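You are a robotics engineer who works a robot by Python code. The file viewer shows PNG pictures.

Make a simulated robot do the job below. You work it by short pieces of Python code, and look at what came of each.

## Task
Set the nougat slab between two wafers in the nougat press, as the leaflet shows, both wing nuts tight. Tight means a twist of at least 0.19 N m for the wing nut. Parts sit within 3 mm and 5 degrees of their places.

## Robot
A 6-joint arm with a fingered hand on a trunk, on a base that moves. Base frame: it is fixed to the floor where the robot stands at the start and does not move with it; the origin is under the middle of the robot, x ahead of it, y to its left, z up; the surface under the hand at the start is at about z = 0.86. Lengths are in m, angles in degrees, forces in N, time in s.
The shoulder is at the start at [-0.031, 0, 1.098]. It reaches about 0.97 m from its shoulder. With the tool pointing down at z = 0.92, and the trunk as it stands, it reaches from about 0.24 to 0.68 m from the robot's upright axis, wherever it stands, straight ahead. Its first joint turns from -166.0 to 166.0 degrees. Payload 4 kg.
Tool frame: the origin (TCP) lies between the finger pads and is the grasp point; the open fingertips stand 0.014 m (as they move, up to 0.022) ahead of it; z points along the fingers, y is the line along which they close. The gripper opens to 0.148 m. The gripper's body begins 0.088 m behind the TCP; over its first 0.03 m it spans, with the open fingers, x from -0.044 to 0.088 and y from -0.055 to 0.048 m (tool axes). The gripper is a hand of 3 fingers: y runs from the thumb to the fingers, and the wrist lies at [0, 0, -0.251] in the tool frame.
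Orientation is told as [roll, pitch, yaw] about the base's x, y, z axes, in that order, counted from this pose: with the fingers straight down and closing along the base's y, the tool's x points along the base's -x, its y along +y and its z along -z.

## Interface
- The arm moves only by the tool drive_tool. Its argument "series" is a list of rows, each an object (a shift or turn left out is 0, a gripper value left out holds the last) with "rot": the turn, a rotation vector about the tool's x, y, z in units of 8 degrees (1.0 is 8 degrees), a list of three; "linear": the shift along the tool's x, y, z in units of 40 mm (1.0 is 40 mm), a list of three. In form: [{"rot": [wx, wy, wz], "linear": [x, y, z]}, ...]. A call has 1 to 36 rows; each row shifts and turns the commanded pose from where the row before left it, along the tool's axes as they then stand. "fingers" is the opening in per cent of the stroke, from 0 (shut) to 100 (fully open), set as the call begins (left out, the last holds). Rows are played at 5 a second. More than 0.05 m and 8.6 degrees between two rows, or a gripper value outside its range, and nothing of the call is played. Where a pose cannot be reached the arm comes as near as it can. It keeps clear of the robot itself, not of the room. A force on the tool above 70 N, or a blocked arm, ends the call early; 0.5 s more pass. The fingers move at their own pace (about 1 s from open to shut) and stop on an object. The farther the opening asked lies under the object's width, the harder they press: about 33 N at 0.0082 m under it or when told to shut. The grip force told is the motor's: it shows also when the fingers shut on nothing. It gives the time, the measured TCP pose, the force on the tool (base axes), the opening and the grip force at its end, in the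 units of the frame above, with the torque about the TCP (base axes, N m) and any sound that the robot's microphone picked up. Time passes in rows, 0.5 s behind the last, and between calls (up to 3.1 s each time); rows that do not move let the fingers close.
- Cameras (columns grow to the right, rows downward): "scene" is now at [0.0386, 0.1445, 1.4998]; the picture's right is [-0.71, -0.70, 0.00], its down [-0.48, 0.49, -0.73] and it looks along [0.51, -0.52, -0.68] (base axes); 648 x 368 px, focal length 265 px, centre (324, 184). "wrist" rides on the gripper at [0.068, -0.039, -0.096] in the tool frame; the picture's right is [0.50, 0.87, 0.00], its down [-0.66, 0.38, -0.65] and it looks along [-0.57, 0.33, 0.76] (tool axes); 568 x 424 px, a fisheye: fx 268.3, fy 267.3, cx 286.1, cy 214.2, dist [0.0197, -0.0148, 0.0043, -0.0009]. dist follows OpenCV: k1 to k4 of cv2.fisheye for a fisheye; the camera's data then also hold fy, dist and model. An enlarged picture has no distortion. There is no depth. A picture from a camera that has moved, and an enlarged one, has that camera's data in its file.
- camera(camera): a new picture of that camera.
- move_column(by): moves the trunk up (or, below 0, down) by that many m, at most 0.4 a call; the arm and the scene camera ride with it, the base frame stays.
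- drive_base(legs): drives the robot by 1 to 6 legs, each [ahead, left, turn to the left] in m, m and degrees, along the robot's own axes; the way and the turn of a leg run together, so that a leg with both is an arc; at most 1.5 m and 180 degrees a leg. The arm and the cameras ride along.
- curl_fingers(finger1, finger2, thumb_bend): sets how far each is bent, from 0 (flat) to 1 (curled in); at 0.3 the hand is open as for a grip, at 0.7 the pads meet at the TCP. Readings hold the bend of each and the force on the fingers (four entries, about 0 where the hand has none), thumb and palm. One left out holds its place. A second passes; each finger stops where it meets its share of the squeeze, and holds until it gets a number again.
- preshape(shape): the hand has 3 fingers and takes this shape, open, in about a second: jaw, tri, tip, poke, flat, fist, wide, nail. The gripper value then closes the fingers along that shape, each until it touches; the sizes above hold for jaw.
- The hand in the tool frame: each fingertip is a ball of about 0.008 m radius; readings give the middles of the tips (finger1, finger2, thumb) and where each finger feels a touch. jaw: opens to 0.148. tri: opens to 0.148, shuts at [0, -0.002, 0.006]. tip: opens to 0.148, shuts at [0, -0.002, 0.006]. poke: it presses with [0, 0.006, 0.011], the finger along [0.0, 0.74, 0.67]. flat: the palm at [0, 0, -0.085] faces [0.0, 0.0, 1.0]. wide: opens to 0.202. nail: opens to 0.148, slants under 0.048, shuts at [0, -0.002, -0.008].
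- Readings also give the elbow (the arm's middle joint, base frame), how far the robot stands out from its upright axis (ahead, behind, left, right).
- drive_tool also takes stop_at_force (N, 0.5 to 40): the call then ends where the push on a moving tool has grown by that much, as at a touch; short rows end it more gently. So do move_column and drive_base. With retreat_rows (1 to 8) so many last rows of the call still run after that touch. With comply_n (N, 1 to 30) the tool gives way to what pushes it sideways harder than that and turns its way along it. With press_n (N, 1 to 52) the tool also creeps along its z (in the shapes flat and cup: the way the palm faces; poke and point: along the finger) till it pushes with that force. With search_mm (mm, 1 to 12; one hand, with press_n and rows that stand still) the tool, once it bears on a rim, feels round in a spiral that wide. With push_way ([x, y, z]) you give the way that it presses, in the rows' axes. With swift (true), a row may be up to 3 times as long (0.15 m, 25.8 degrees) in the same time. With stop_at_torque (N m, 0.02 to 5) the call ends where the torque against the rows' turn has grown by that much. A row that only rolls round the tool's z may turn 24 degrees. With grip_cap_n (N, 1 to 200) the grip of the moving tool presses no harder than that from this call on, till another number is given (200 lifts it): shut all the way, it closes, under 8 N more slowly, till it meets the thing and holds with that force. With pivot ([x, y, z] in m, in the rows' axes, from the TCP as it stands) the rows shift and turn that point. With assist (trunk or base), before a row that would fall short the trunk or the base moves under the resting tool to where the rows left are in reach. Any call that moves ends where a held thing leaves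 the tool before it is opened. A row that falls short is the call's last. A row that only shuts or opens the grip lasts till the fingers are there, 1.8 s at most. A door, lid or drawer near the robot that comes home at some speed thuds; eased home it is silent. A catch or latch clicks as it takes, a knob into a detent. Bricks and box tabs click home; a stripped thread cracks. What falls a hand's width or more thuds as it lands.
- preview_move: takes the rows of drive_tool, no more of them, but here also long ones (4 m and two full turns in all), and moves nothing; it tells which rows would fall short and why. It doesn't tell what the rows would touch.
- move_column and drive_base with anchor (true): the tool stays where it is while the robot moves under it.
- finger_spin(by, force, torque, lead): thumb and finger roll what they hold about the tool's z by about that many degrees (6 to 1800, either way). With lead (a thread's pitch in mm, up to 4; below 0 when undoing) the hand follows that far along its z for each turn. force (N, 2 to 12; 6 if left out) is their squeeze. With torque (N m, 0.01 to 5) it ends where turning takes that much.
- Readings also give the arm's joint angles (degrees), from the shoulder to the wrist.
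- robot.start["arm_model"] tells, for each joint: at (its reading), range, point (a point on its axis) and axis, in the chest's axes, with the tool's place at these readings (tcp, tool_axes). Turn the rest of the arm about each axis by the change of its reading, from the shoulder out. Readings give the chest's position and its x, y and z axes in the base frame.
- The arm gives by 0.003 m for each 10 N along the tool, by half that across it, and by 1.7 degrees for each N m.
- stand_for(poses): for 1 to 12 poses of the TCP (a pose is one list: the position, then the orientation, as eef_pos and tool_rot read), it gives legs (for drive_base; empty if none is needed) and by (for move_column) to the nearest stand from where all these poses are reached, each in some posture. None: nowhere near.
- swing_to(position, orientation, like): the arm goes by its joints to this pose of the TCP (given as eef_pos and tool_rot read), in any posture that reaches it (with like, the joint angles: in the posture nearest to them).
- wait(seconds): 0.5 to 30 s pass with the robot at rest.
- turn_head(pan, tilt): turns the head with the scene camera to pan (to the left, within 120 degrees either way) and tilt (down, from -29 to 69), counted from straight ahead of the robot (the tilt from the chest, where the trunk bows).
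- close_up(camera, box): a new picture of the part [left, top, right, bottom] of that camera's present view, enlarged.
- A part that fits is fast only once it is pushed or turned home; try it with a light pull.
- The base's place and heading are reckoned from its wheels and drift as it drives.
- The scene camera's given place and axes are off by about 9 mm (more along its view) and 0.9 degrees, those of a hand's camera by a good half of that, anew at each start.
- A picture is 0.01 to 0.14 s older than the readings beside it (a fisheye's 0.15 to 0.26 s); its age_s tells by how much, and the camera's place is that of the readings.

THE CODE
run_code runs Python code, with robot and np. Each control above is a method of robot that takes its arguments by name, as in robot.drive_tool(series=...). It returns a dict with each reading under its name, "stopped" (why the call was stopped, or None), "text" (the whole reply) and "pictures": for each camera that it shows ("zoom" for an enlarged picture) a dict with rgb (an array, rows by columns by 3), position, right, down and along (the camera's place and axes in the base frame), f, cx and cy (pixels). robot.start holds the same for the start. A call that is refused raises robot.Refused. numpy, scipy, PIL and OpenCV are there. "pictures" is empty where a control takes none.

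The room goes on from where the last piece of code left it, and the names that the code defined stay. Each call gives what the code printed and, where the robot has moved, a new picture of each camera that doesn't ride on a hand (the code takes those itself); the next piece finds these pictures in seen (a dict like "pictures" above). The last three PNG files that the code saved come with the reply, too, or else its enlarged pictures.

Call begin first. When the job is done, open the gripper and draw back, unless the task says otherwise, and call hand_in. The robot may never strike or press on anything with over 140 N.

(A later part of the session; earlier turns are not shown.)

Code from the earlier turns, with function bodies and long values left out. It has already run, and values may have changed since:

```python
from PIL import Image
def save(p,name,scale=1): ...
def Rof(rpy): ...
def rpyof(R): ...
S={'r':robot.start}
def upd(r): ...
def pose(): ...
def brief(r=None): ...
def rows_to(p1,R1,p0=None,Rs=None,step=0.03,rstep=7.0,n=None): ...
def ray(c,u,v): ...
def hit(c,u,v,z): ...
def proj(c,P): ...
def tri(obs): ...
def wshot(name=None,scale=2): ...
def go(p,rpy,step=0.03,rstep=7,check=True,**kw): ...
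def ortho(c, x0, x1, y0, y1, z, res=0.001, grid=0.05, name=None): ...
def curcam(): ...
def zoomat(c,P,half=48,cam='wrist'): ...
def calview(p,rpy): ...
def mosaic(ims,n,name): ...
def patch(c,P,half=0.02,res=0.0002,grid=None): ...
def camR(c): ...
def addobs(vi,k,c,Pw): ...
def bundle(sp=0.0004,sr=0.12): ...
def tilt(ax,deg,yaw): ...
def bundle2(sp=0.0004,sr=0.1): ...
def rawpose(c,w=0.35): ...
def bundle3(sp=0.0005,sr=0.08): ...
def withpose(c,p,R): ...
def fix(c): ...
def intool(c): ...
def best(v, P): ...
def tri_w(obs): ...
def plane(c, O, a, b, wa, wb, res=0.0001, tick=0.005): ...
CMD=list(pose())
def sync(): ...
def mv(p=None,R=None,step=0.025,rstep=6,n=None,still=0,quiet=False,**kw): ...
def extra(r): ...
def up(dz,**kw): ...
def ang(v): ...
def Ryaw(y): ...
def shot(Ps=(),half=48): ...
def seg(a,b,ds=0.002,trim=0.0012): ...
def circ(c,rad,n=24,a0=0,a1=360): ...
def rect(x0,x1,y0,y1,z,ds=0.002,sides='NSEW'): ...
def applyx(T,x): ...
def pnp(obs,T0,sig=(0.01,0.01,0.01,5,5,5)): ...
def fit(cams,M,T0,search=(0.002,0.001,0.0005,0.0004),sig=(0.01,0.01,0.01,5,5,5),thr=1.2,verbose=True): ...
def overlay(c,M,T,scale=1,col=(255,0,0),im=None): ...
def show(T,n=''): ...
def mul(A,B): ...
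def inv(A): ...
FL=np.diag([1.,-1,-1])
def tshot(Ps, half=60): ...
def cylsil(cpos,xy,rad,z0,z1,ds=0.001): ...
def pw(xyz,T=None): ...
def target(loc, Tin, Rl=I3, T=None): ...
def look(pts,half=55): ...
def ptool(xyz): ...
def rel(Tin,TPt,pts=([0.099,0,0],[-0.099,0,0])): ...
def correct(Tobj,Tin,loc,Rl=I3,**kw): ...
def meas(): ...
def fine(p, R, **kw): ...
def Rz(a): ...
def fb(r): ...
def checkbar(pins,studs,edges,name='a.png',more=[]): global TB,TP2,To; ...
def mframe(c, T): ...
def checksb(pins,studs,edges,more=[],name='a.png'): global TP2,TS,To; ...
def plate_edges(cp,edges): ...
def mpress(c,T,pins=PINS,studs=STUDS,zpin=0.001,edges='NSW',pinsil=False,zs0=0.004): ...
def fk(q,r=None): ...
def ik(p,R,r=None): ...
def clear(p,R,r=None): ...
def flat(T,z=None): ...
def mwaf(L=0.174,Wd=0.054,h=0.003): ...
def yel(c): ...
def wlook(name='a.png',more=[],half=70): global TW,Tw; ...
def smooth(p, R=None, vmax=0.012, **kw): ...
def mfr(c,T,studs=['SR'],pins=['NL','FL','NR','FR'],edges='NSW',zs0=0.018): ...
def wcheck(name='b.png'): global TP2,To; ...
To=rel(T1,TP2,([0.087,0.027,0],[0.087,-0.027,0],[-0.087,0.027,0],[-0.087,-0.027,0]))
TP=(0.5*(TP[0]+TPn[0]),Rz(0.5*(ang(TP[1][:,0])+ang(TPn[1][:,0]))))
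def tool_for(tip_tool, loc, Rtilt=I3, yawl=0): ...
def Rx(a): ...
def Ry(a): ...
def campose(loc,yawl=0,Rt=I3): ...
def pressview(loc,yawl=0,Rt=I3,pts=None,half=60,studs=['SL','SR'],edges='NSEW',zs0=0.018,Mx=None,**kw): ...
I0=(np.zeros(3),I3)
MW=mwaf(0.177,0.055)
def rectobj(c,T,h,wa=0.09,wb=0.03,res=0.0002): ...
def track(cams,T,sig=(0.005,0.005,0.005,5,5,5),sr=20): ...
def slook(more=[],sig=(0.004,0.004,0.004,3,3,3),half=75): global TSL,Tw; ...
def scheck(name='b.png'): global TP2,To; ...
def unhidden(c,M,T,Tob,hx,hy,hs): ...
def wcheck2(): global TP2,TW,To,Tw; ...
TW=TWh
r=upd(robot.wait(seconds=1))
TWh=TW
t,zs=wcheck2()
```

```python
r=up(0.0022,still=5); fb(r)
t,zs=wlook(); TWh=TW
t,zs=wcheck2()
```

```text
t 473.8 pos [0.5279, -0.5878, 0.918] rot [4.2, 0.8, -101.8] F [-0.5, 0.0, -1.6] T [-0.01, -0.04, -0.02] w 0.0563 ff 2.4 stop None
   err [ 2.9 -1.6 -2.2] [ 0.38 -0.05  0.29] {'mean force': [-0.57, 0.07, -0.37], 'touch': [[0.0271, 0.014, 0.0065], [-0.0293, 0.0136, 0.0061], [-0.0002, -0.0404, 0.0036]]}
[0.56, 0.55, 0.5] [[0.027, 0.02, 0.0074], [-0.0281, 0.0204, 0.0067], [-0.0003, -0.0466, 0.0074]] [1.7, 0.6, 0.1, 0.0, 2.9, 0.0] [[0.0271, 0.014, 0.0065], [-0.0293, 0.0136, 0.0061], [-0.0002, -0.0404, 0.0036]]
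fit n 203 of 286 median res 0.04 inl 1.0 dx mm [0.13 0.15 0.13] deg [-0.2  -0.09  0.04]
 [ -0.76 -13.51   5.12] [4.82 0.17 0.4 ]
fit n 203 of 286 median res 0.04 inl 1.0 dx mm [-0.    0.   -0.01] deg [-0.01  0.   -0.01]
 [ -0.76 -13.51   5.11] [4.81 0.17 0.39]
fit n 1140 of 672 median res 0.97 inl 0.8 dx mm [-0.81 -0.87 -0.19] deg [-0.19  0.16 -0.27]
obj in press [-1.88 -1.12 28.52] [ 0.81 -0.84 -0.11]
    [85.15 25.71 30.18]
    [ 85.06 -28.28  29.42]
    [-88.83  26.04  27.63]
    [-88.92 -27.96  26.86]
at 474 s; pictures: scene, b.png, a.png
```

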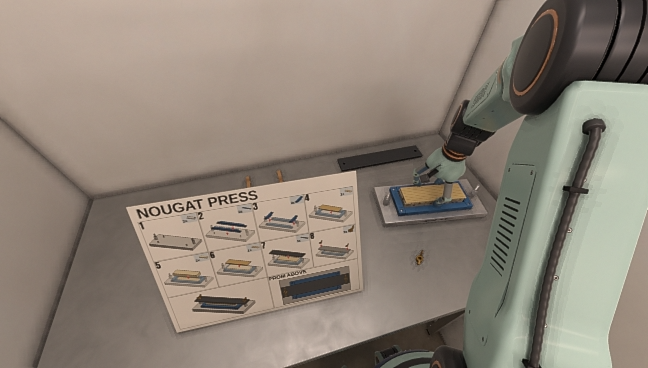

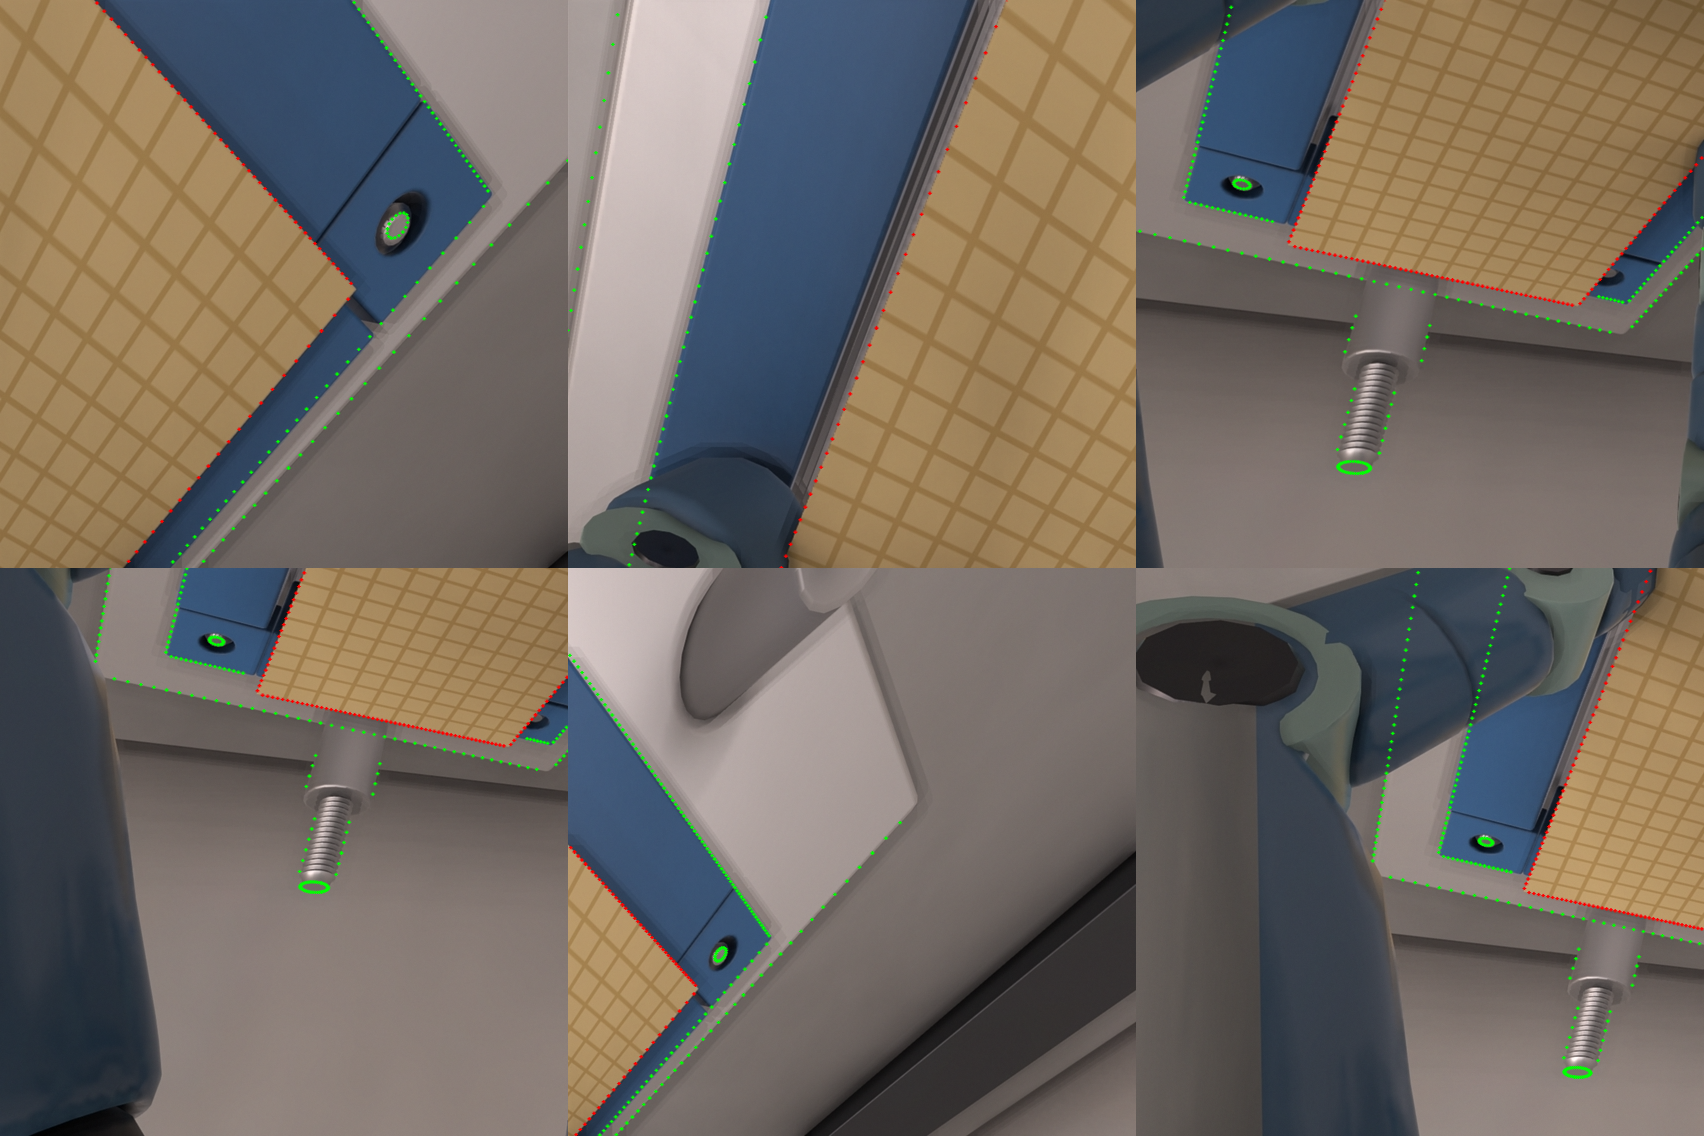

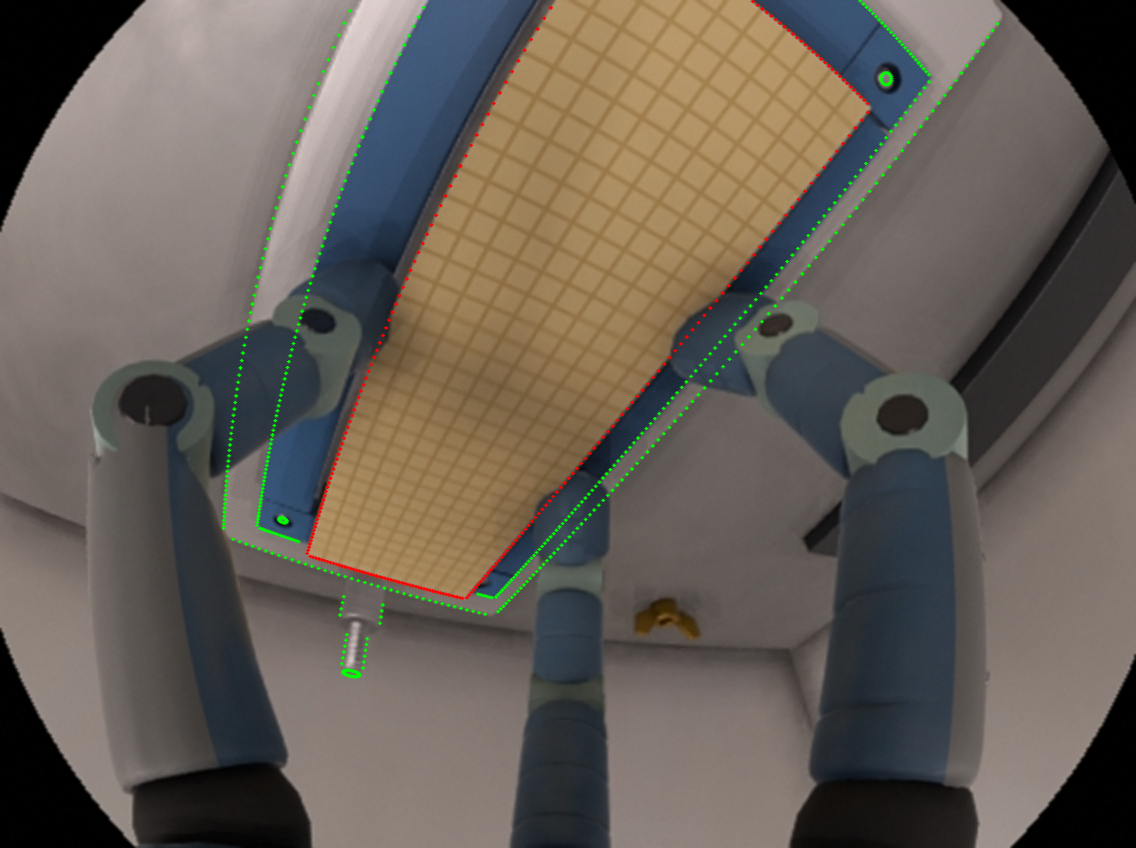

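```python
correct(To,TW,[0,0,0.0287],Rx(0.8)@Ry(-0.3),step=0.001,still=4); fb(S['r'])
t,zs=wlook(); TWh=TW
t,zs=wcheck2()
```

```text
t 475.3 pos [0.5277, -0.5854, 0.9192] rot [4.2, 0.3, -101.8] F [0.1, -0.3, 0.5] T [-0.02, 0.0, 0.0] w 0.056 ff 3.0 stop None
   err [ 3.3 -1.3 -1.2] [ 0.43 -0.05  0.19] {'mean force': [0.42, -0.92, 0.35], 'touch': [[0.0265, 0.0143, 0.0071], [-0.0291, 0.0144, 0.0081], [0.0001, -0.0413, 0.0031]]}
[0.56, 0.55, 0.51] [[0.027, 0.02, 0.0074], [-0.0281, 0.0204, 0.0067], [-0.0003, -0.0466, 0.0074]] [2.3, 0.8, 0.0, 0.1, 2.5, 0.0] [[0.0265, 0.0143, 0.0071], [-0.0291, 0.0144, 0.0081], [0.0001, -0.0413, 0.0031]]
fit n 208 of 286 median res 0.03 inl 1.0 dx mm [0.12 0.16 0.11] deg [-0.14 -0.07  0.03]
 [ -0.84 -13.21   5.01] [5.02 0.28 0.31]
fit n 208 of 286 median res 0.03 inl 1.0 dx mm [-0.   -0.01  0.01] deg [ 0.03 -0.    0.02]
 [ -0.84 -13.22   5.03] [5.04 0.28 0.32]
fit n 1141 of 671 median res 0.92 inl 0.78 dx mm [ 0.   -0.05 -0.45] deg [-0.27  0.15 -0.27]
obj in press [-0.2   0.14 29.64] [ 1.1  -0.44 -0.02]
    [86.8  27.11 30.82]
    [ 86.79 -26.88  29.79]
    [-87.2   27.16  29.49]
    [-87.21 -26.83  28.46]
at 475 s; pictures: scene, b.png, a.png
```

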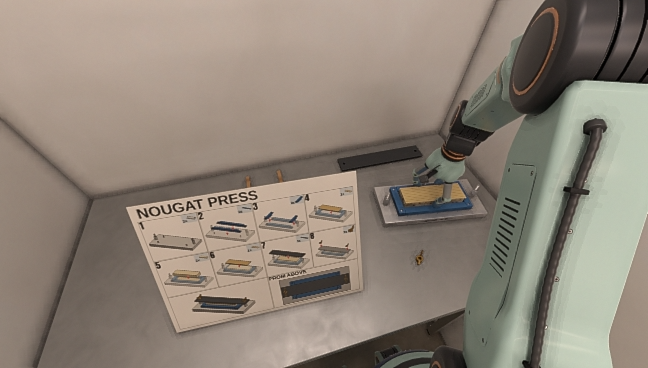

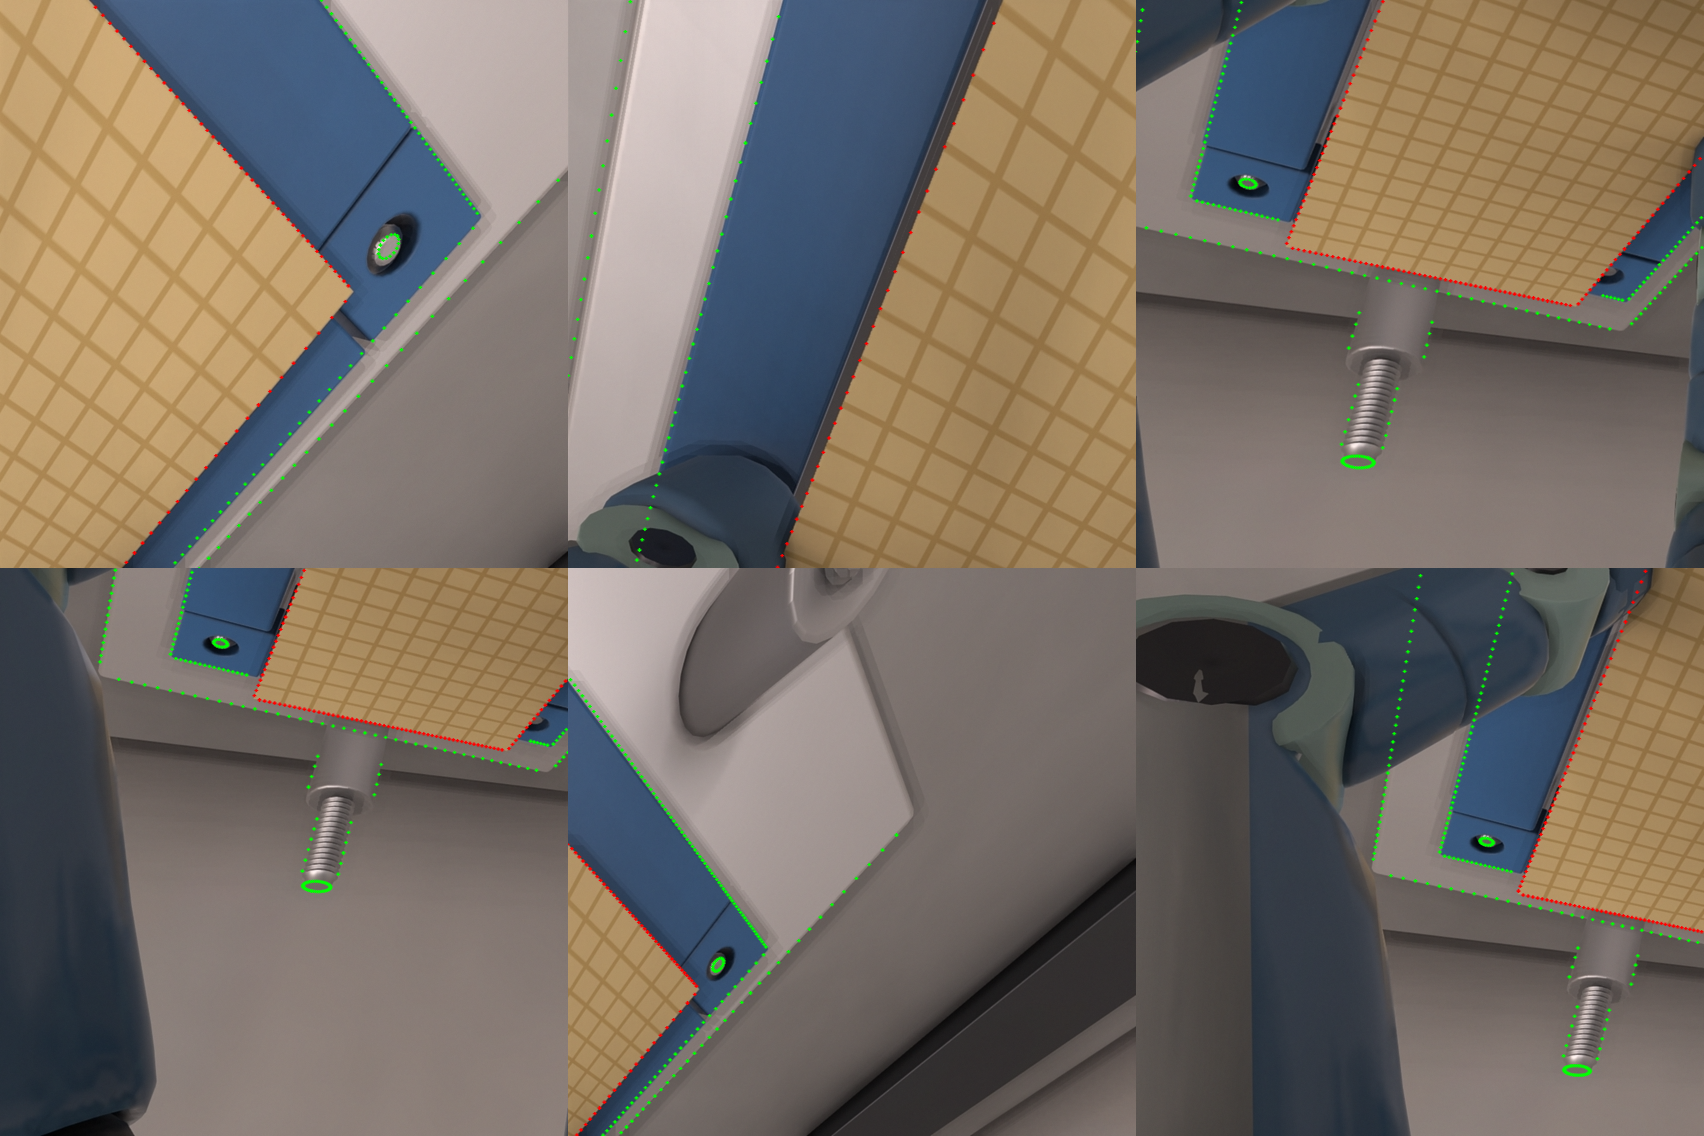

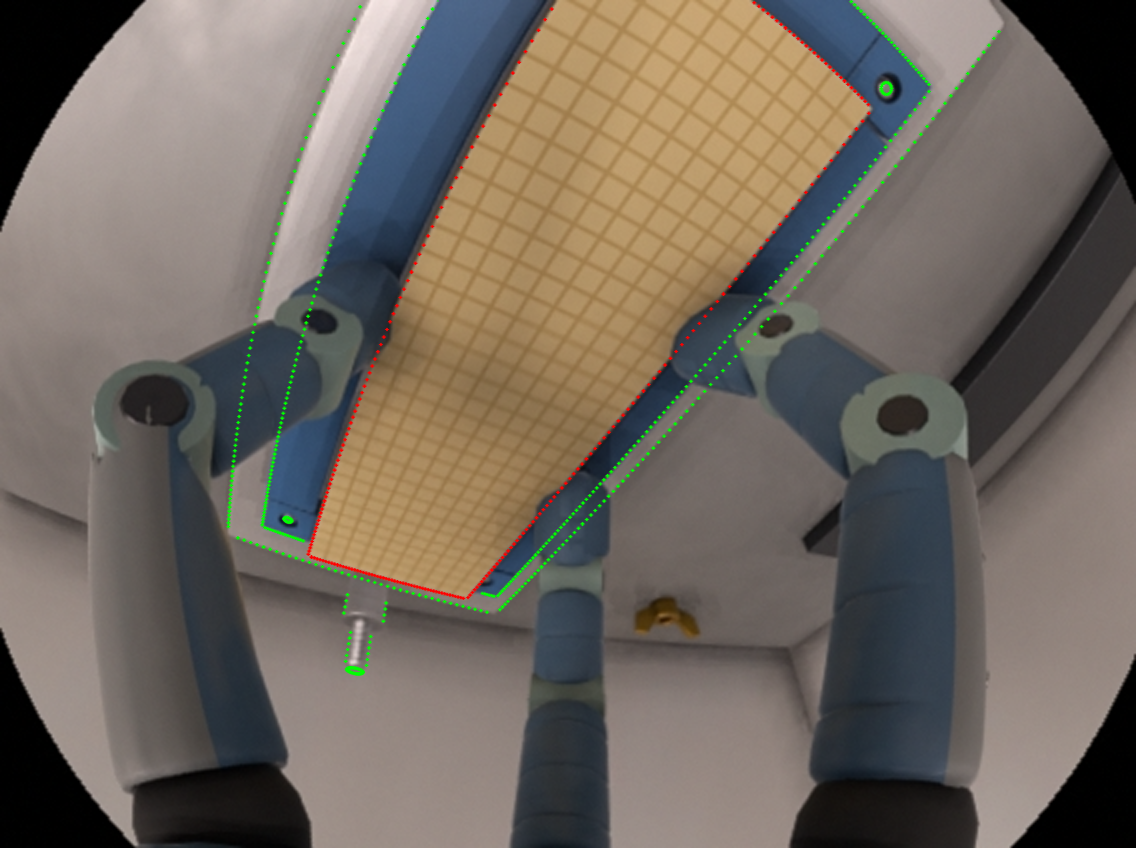

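```python
r=up(-0.0008,still=3); fb(r)
r=upd(robot.curl_fingers(finger1=0.50,finger2=0.50,thumb_bend=0.445)); fb(r); brief(r)
t,zs=wlook(); TWh=TW
t,zs=wcheck2()
```

```text
t 476.2 pos [0.5276, -0.5842, 0.918] rot [4.2, 0.3, -101.8] F [0.0, -1.0, 0.7] T [-0.04, -0.02, 0.02] w 0.056 ff 3.1 stop None
   err [ 3.2 -0.1 -1.6] [ 0.43 -0.05  0.19] {'mean force': [-0.03, -0.99, 0.99], 'touch': [[0.0267, 0.0138, 0.0065], [-0.0294, 0.0137, 0.009], [0.0, -0.0413, 0.003]]}
[0.56, 0.55, 0.51] [[0.027, 0.02, 0.0074], [-0.0281, 0.0204, 0.0067], [-0.0003, -0.0466, 0.0074]] [2.4, 1.1, 0.0, 0.0, 2.5, 0.0] [[0.0267, 0.0138, 0.0065], [-0.0294, 0.0137, 0.009], [0.0, -0.0413, 0.003]]
[0.5, 0.5, 0.45] [[0.038, 0.0231, 0.0068], [-0.039, 0.024, 0.0069], [-0.0003, -0.0566, 0.0069]] [0.0, 0.0, 0.0, 0.0, 0.0, 0.1] None
t 477.2 pos [0.5275, -0.5839, 0.9177] rot [4.2, 0.3, -101.8] F [-0.8, 0.4, -0.4] T [0.02, 0.0, 0.02] w 0.0734 ff 0.2 stop None
fit n 210 of 286 median res 0.07 inl 1.0 dx mm [ 0.    0.12 -0.06] deg [-0.16  0.1  -0.04]
 [ -0.8  -14.26   7.89] [ 4.18 -0.09 -0.05]
fit n 210 of 286 median res 0.06 inl 1.0 dx mm [ 0.01  0.02 -0.  ] deg [-0.03 -0.02 -0.02]
 [ -0.79 -14.25   7.89] [ 4.15 -0.11 -0.07]
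fit n 1198 of 682 median res 0.94 inl 0.8 dx mm [-0.04 -0.61 -0.17] deg [-0.25  0.14 -0.29]
obj in press [ 0.91  0.94 25.63] [ 0.24 -0.05  0.34]
    [87.75 28.45 25.82]
    [ 88.07 -25.55  25.59]
    [-86.25  27.43  25.67]
    [-85.93 -26.57  25.44]
at 477 s; pictures: scene, b.png, a.png
```

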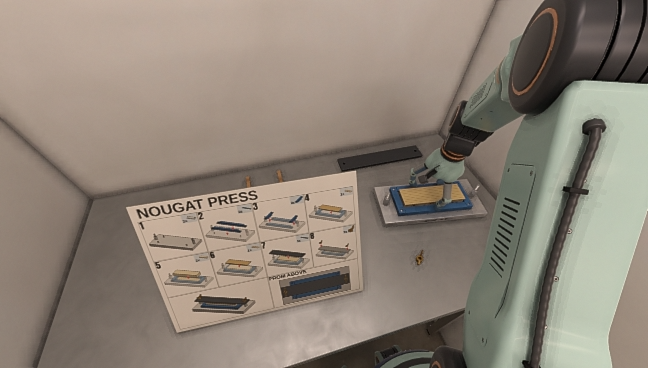

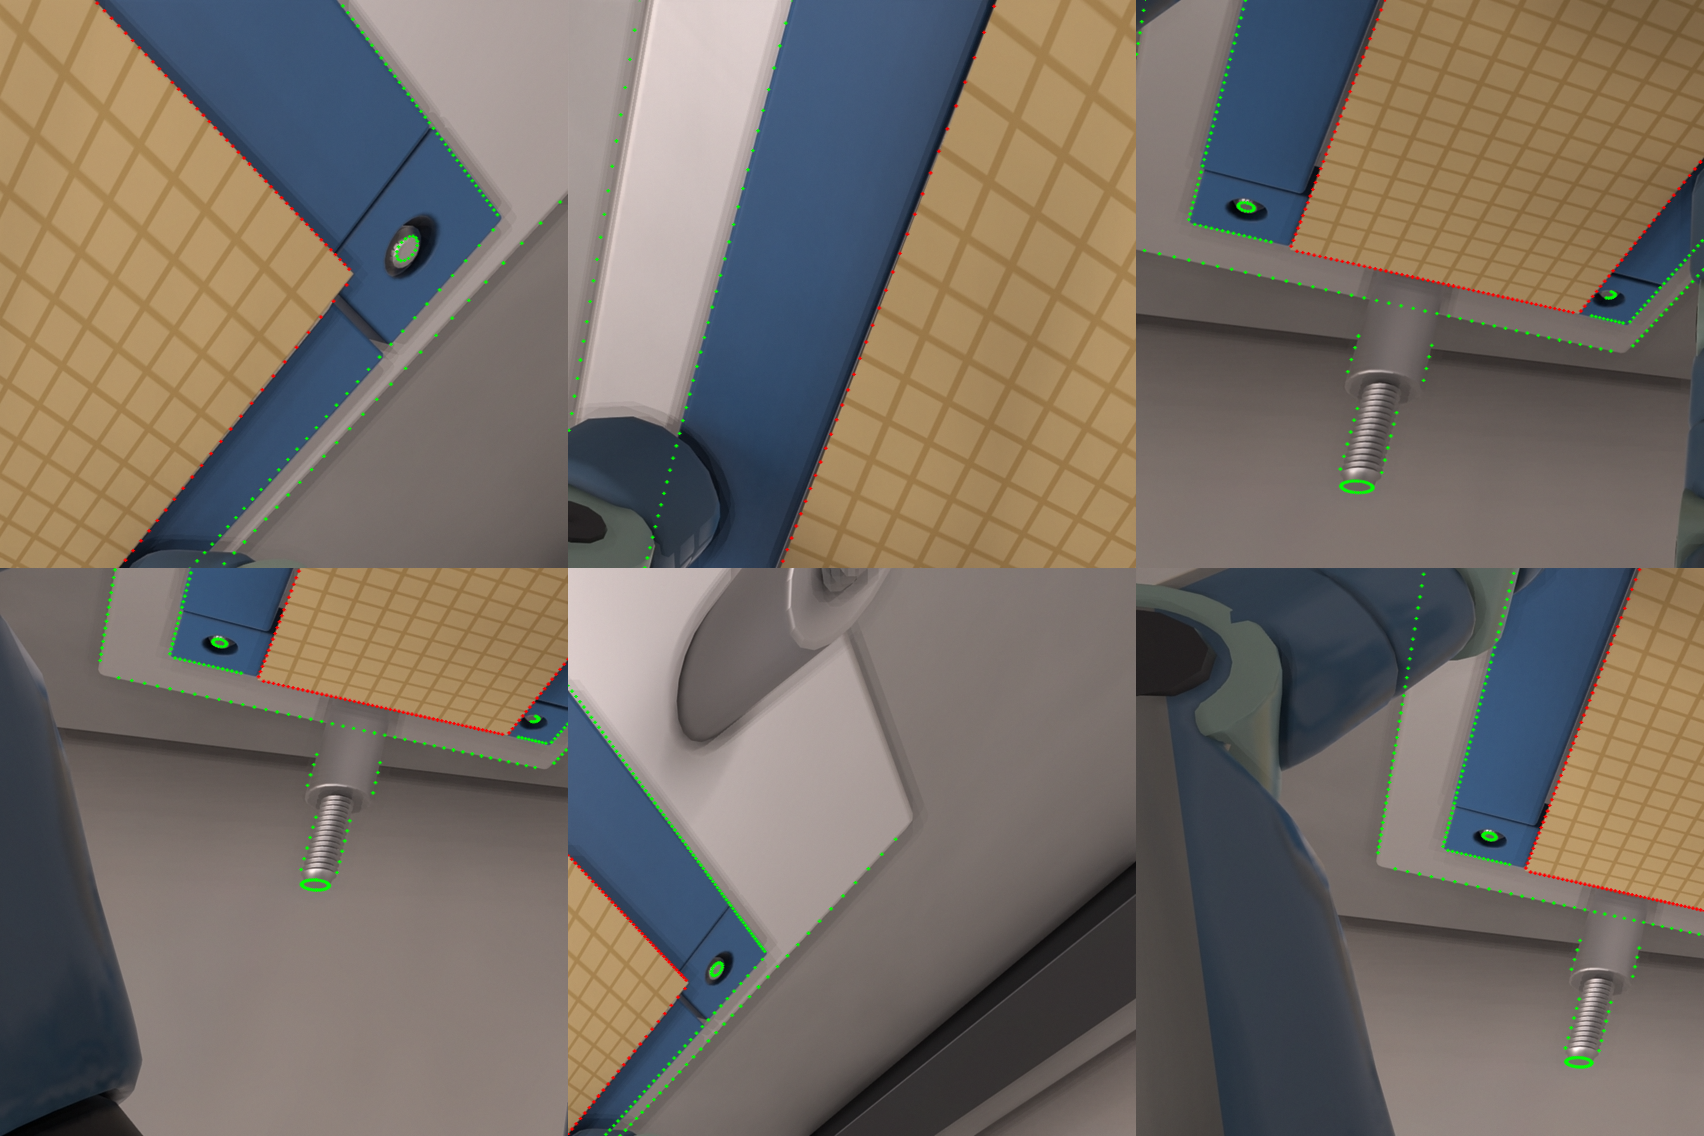

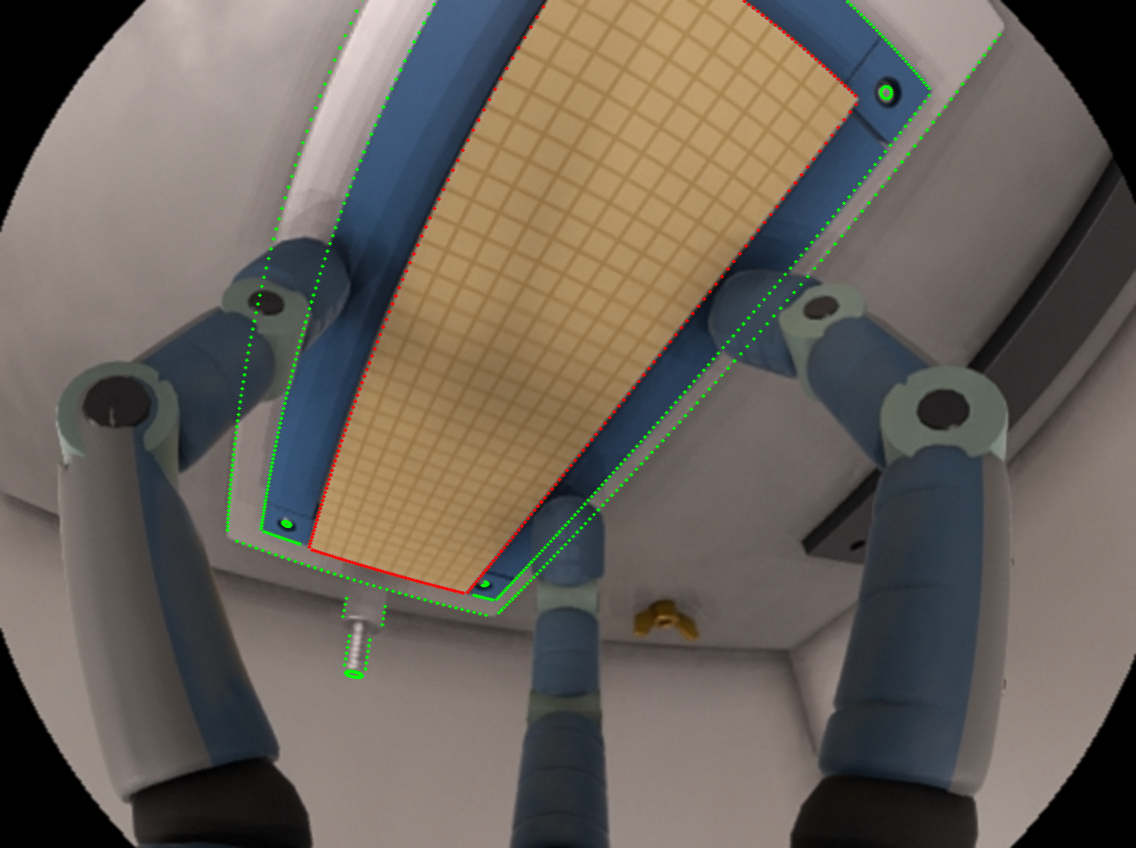

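```python
To_w2=To
mv(CMD[0]+CMD[1]@[0,0,-0.03],step=0.008); 
f,zs,M,T2=pressview([0.03,0.03,0.21],pts=[[0.085,0,0.028],[-0.085,0,0.028],[0,0,0.028],[0.132,0,0.04],[-0.132,0,0.04]],Mx=lambda c: mfr(c,TP,studs=['SL','SR'],edges='NSEW'))
Tq=fit(zs,MW,To_w2,search=(0.001,0.0005),sig=(0.003,0.003,0.001,0.3,0.3,2)); show(Tq); show(mul(inv(TP),T2))
mosaic([overlay(z,M,I0,col=(0,255,0),im=overlay(z,MW,Tq)) for z in zs]+[f['rgb']],3,'b.png')
z=robot.close_up(camera='scene',box=[250,200,375,310])['pictures']['zoom']; Image.fromarray(z['rgb']).save('c.png')
z=robot.close_up(camera='scene',box=[150,250,290,335])['pictures']['zoom']; Image.fromarray(z['rgb']).save('d.png')
```

```text
t 478.5 pos [0.524, -0.5838, 0.9486] rot [4.2, 0.3, -101.8] F [-0.5, -0.6, -0.8] T [0.05, 0.02, -0.01] w 0.0728 ff 0.1 stop None
   err [ 1.8 -0.2 -0.9] [ 0.43 -0.05  0.19] {}
t 479.8 pos [0.5147, -0.6178, 0.9996] rot [-0.1, 0.0, -101.9] F [-0.3, 0.6, 0.8] T [-0.02, 0.03, -0.02] w 0.0728 ff 0.0 stop None
   err [ 2.2 -0.4 -3.5] [0.02 0.1  0.44] {'mean force': [0.0, 0.02, 0.16]}
fit n 460 of 858 median res 0.83 inl 0.77 dx mm [-0.69  0.    0.8 ] deg [ 0.2  -0.28  0.03]
fit n 243 of 286 median res 0.1 inl 1.0 dx mm [-0.46  0.24  0.68] deg [ 0.09 -1.01  0.13]
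 [ 0.45  1.18 26.31] [ 0.32 -1.06  0.47]
 [-0.14  0.67  0.8 ] [-0.23 -0.25  0.04]
at 480 s; pictures: scene, b.png, c.png, d.png
```

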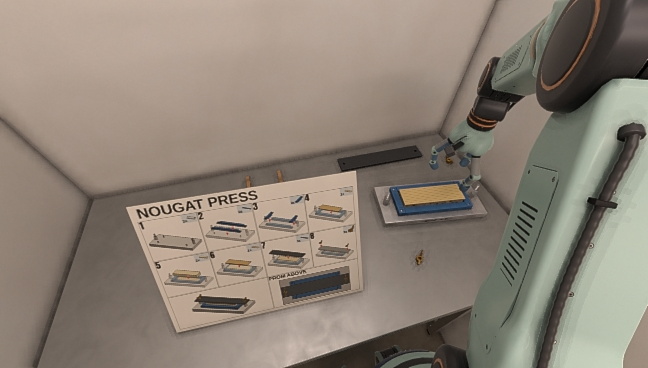

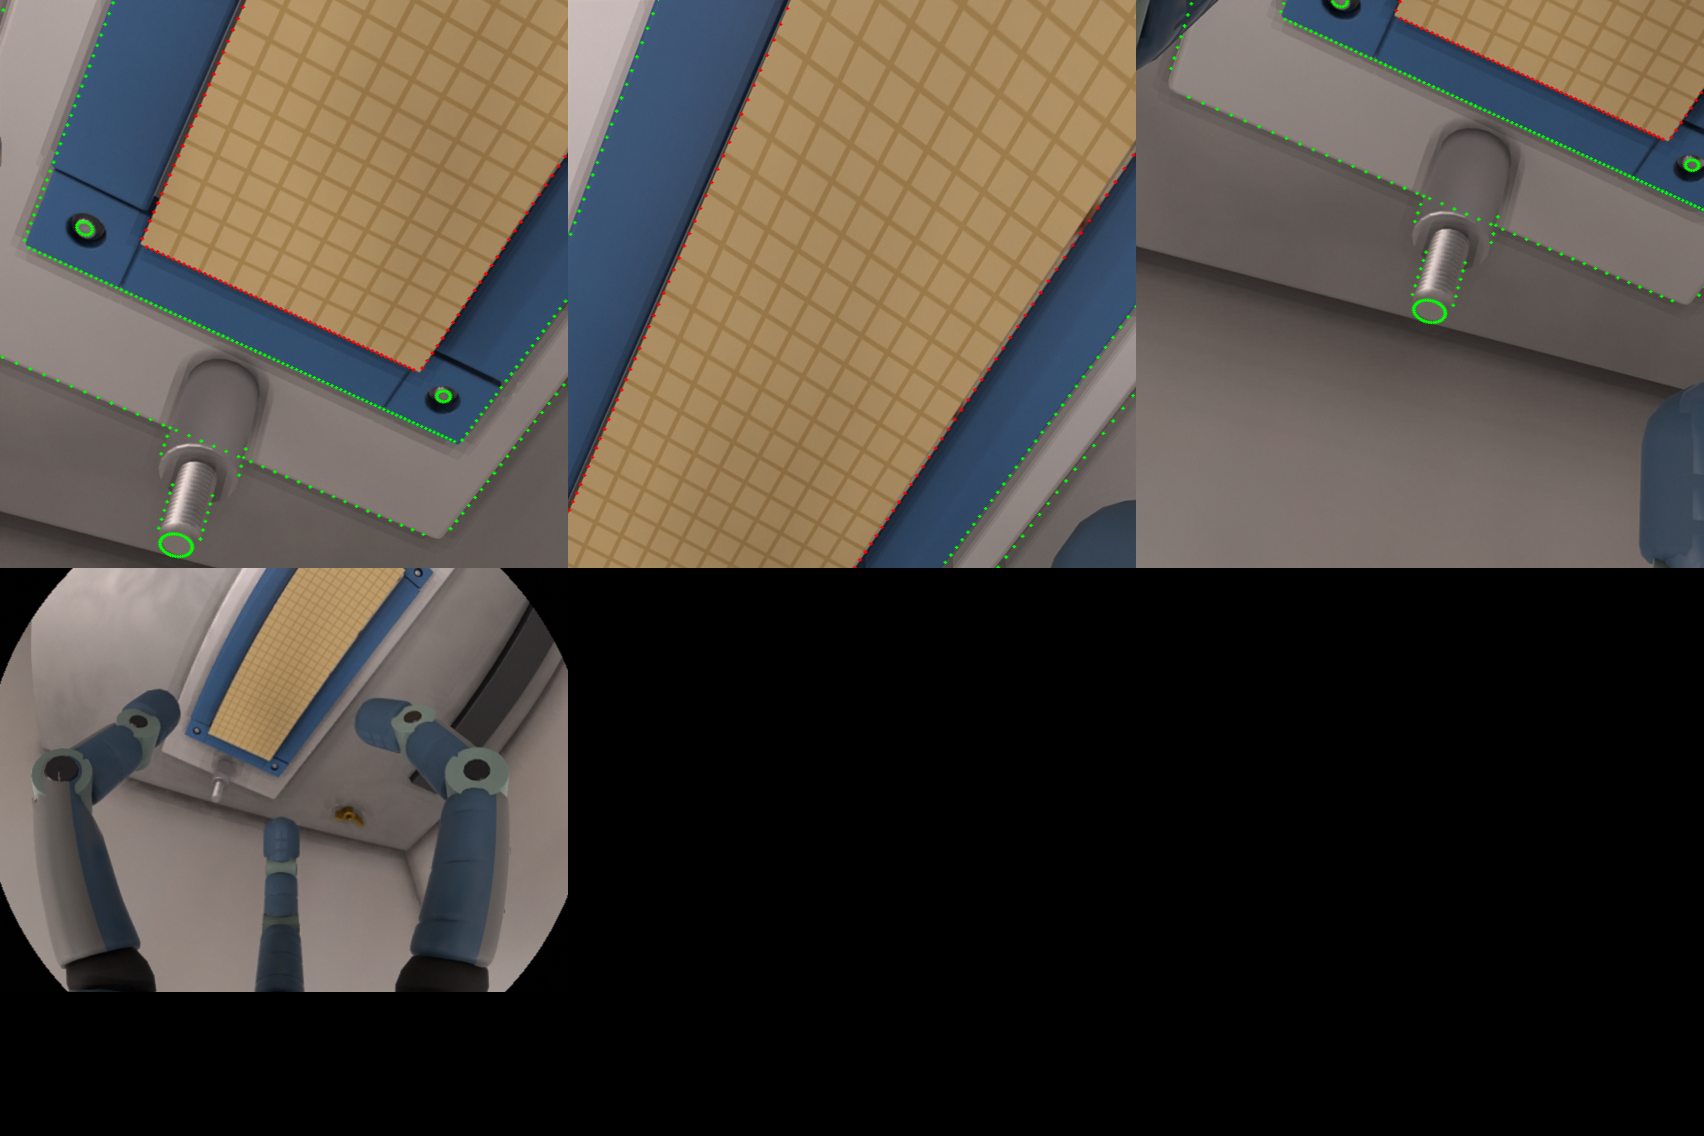

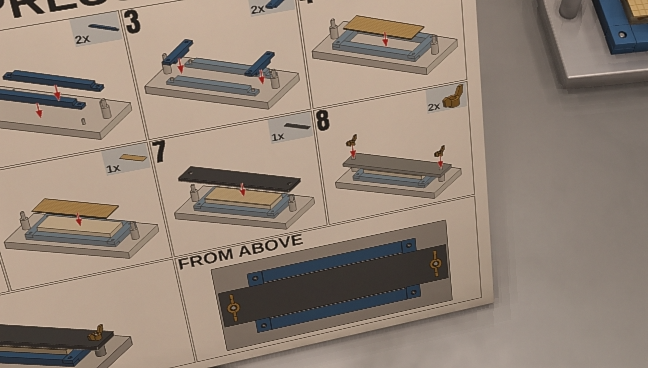

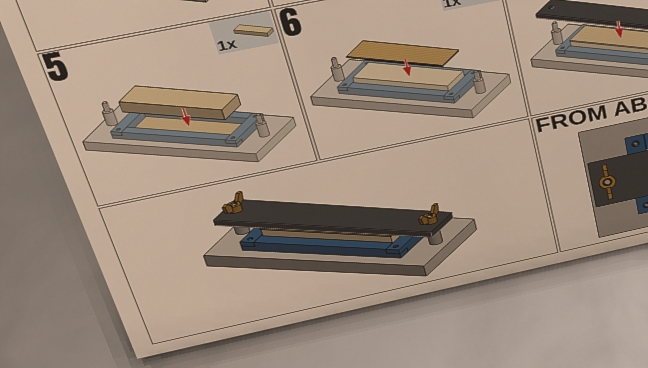

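```python
mv([0.70,-0.46,1.0],[0,0,-94.5],still=3)
f1,z1=shot([[0.745,-0.40,0.87],[0.735,-0.54,0.87],[0.725,-0.68,0.87]],55)
mv([0.69,-0.60,0.97],[0,0,-94.5],still=3)
f2,z2=shot([[0.735,-0.54,0.87],[0.725,-0.68,0.87]],55)
mosaic([z['rgb'] for z in z1+z2 if z]+[f1['rgb']],3,'b.png')
a=ortho(f1,0.66,0.82,-0.72,-0.36,0.870,res=0.0004,grid=0.02); b=ortho(f2,0.66,0.82,-0.72,-0.36,0.870,res=0.0004,grid=0.02)
mosaic([a,b],1,'a.png')
```

```text
t 482.5 pos [0.7017, -0.4594, 0.9983] rot [0.1, 0.1, -94.3] F [-0.4, 0.1, -0.4] T [0.01, -0.03, -0.01] w 0.0728 ff 0.0 stop None
   err [ 1.7  0.6 -1.7] [ 0.09 -0.11  0.2 ] {'mean force': [0.15, -0.16, -0.06]}
t 484.4 pos [0.6925, -0.5988, 0.9668] rot [-0.1, 0.3, -94.3] F [0.2, 0.0, -0.3] T [-0.02, 0.0, 0.01] w 0.0728 ff 0.0 stop None
   err [ 2.5  1.2 -3.2] [0.31 0.08 0.2 ] {'mean force': [0.27, -0.78, -0.12]}
at 484 s; pictures: scene, b.png, a.png
```

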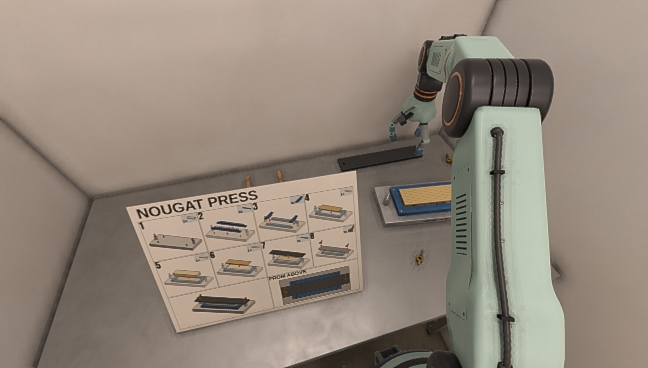

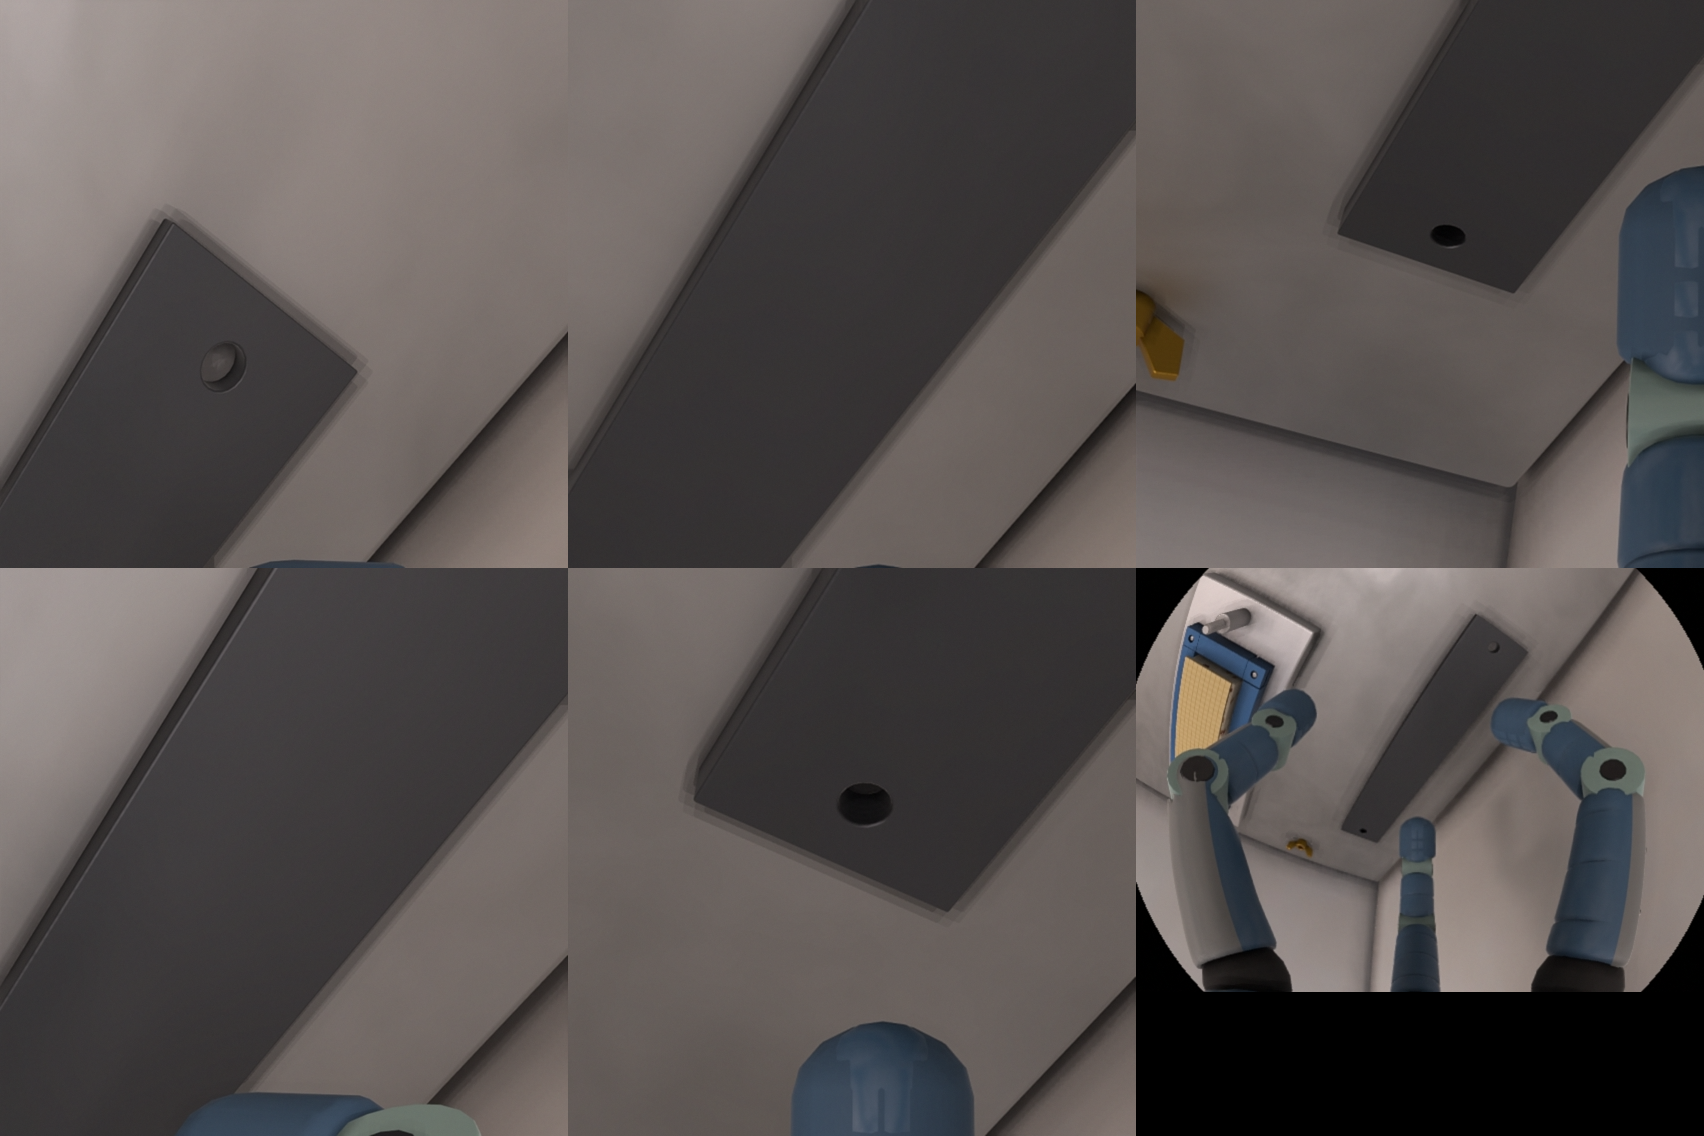

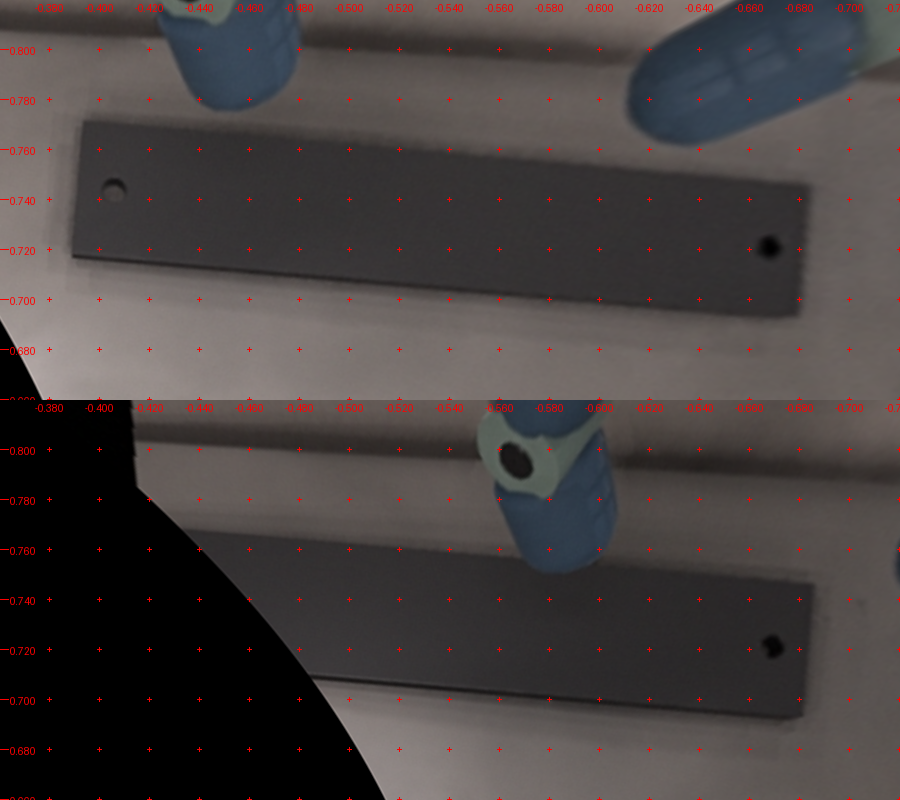

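```python
print(tri([(z1[2],311.5,236),(z2[1],296.5,236.5)]))
print(tri([(z1[2],379,293),(z2[1],380,343)]))
for zt in [0.867,0.869,0.871]:
    hl=hit(z1[0],223.5,366.5,zt); hr=hit(z1[2],311.5,236,zt); hr2=hit(z2[1],296.5,236.5,zt)
    c=[hit(z1[0],174,222,zt),hit(z1[0],357,372,zt),hit(z1[2],203,234,zt),hit(z1[2],379,293,zt)]
    print(zt,hl.round(4),hr.round(4),hr2.round(4),np.linalg.norm(hl-hr).round(4),np.linalg.norm(c[0]-c[1]).round(4),np.linalg.norm(c[0]-c[2]).round(4),np.linalg.norm(c[1]-c[3]).round(4))
def gam(c,g=0.55):
    d=dict(c); d['rgb']=(255*(np.asarray(c['rgb'])/255.)**g).astype('uint8'); return d
def enh(c,lo=15,hi=110):
    d=dict(c); d['rgb']=np.clip((np.asarray(c['rgb']).astype(float)-lo)*255/(hi-lo),0,255).astype('uint8'); return d
zt=0.869; hl=hit(z1[0],223.5,366.5,zt); hr=hit(z1[2],311.5,236,zt); ex=(hl-hr)/np.linalg.norm(hl-hr); ey=np.cross([0,0,1],ex); print(np.degrees(np.arctan2(ex[1],ex[0])))
mosaic([plane(enh(z1[0]),hl,ex,ey,0.02,0.032,res=0.00008),plane(enh(z2[1]),hit(z2[1],296.5,236.5,zt),ex,ey,0.02,0.032,res=0.00008),plane(enh(z1[2]),hr,ex,ey,0.02,0.032,res=0.00008)],3,'a.png')
```

```text
(array([ 0.72259812, -0.67013642,  0.8687208 ]), [array([0., 0.]), array([-0., -0.])])
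(array([ 0.74852788, -0.68756792,  0.86807709]), [array([-0.3, -0.3]), array([0.5, 0.5])])
0.867 [ 0.7458 -0.4057  0.867 ] [ 0.723  -0.6723  0.867 ] [ 0.7231 -0.6714  0.867 ] 0.2676 0.0541 0.2972 0.2969
0.869 [ 0.7452 -0.4056  0.869 ] [ 0.7225 -0.6698  0.869 ] [ 0.7225 -0.6699  0.869 ] 0.2652 0.0536 0.2945 0.2942
0.871 [ 0.7445 -0.4055  0.871 ] [ 0.7221 -0.6673  0.871 ] [ 0.7219 -0.6685  0.871 ] 0.2628 0.0532 0.2918 0.2915
85.0998779681559
at 484 s; pictures: a.png
```

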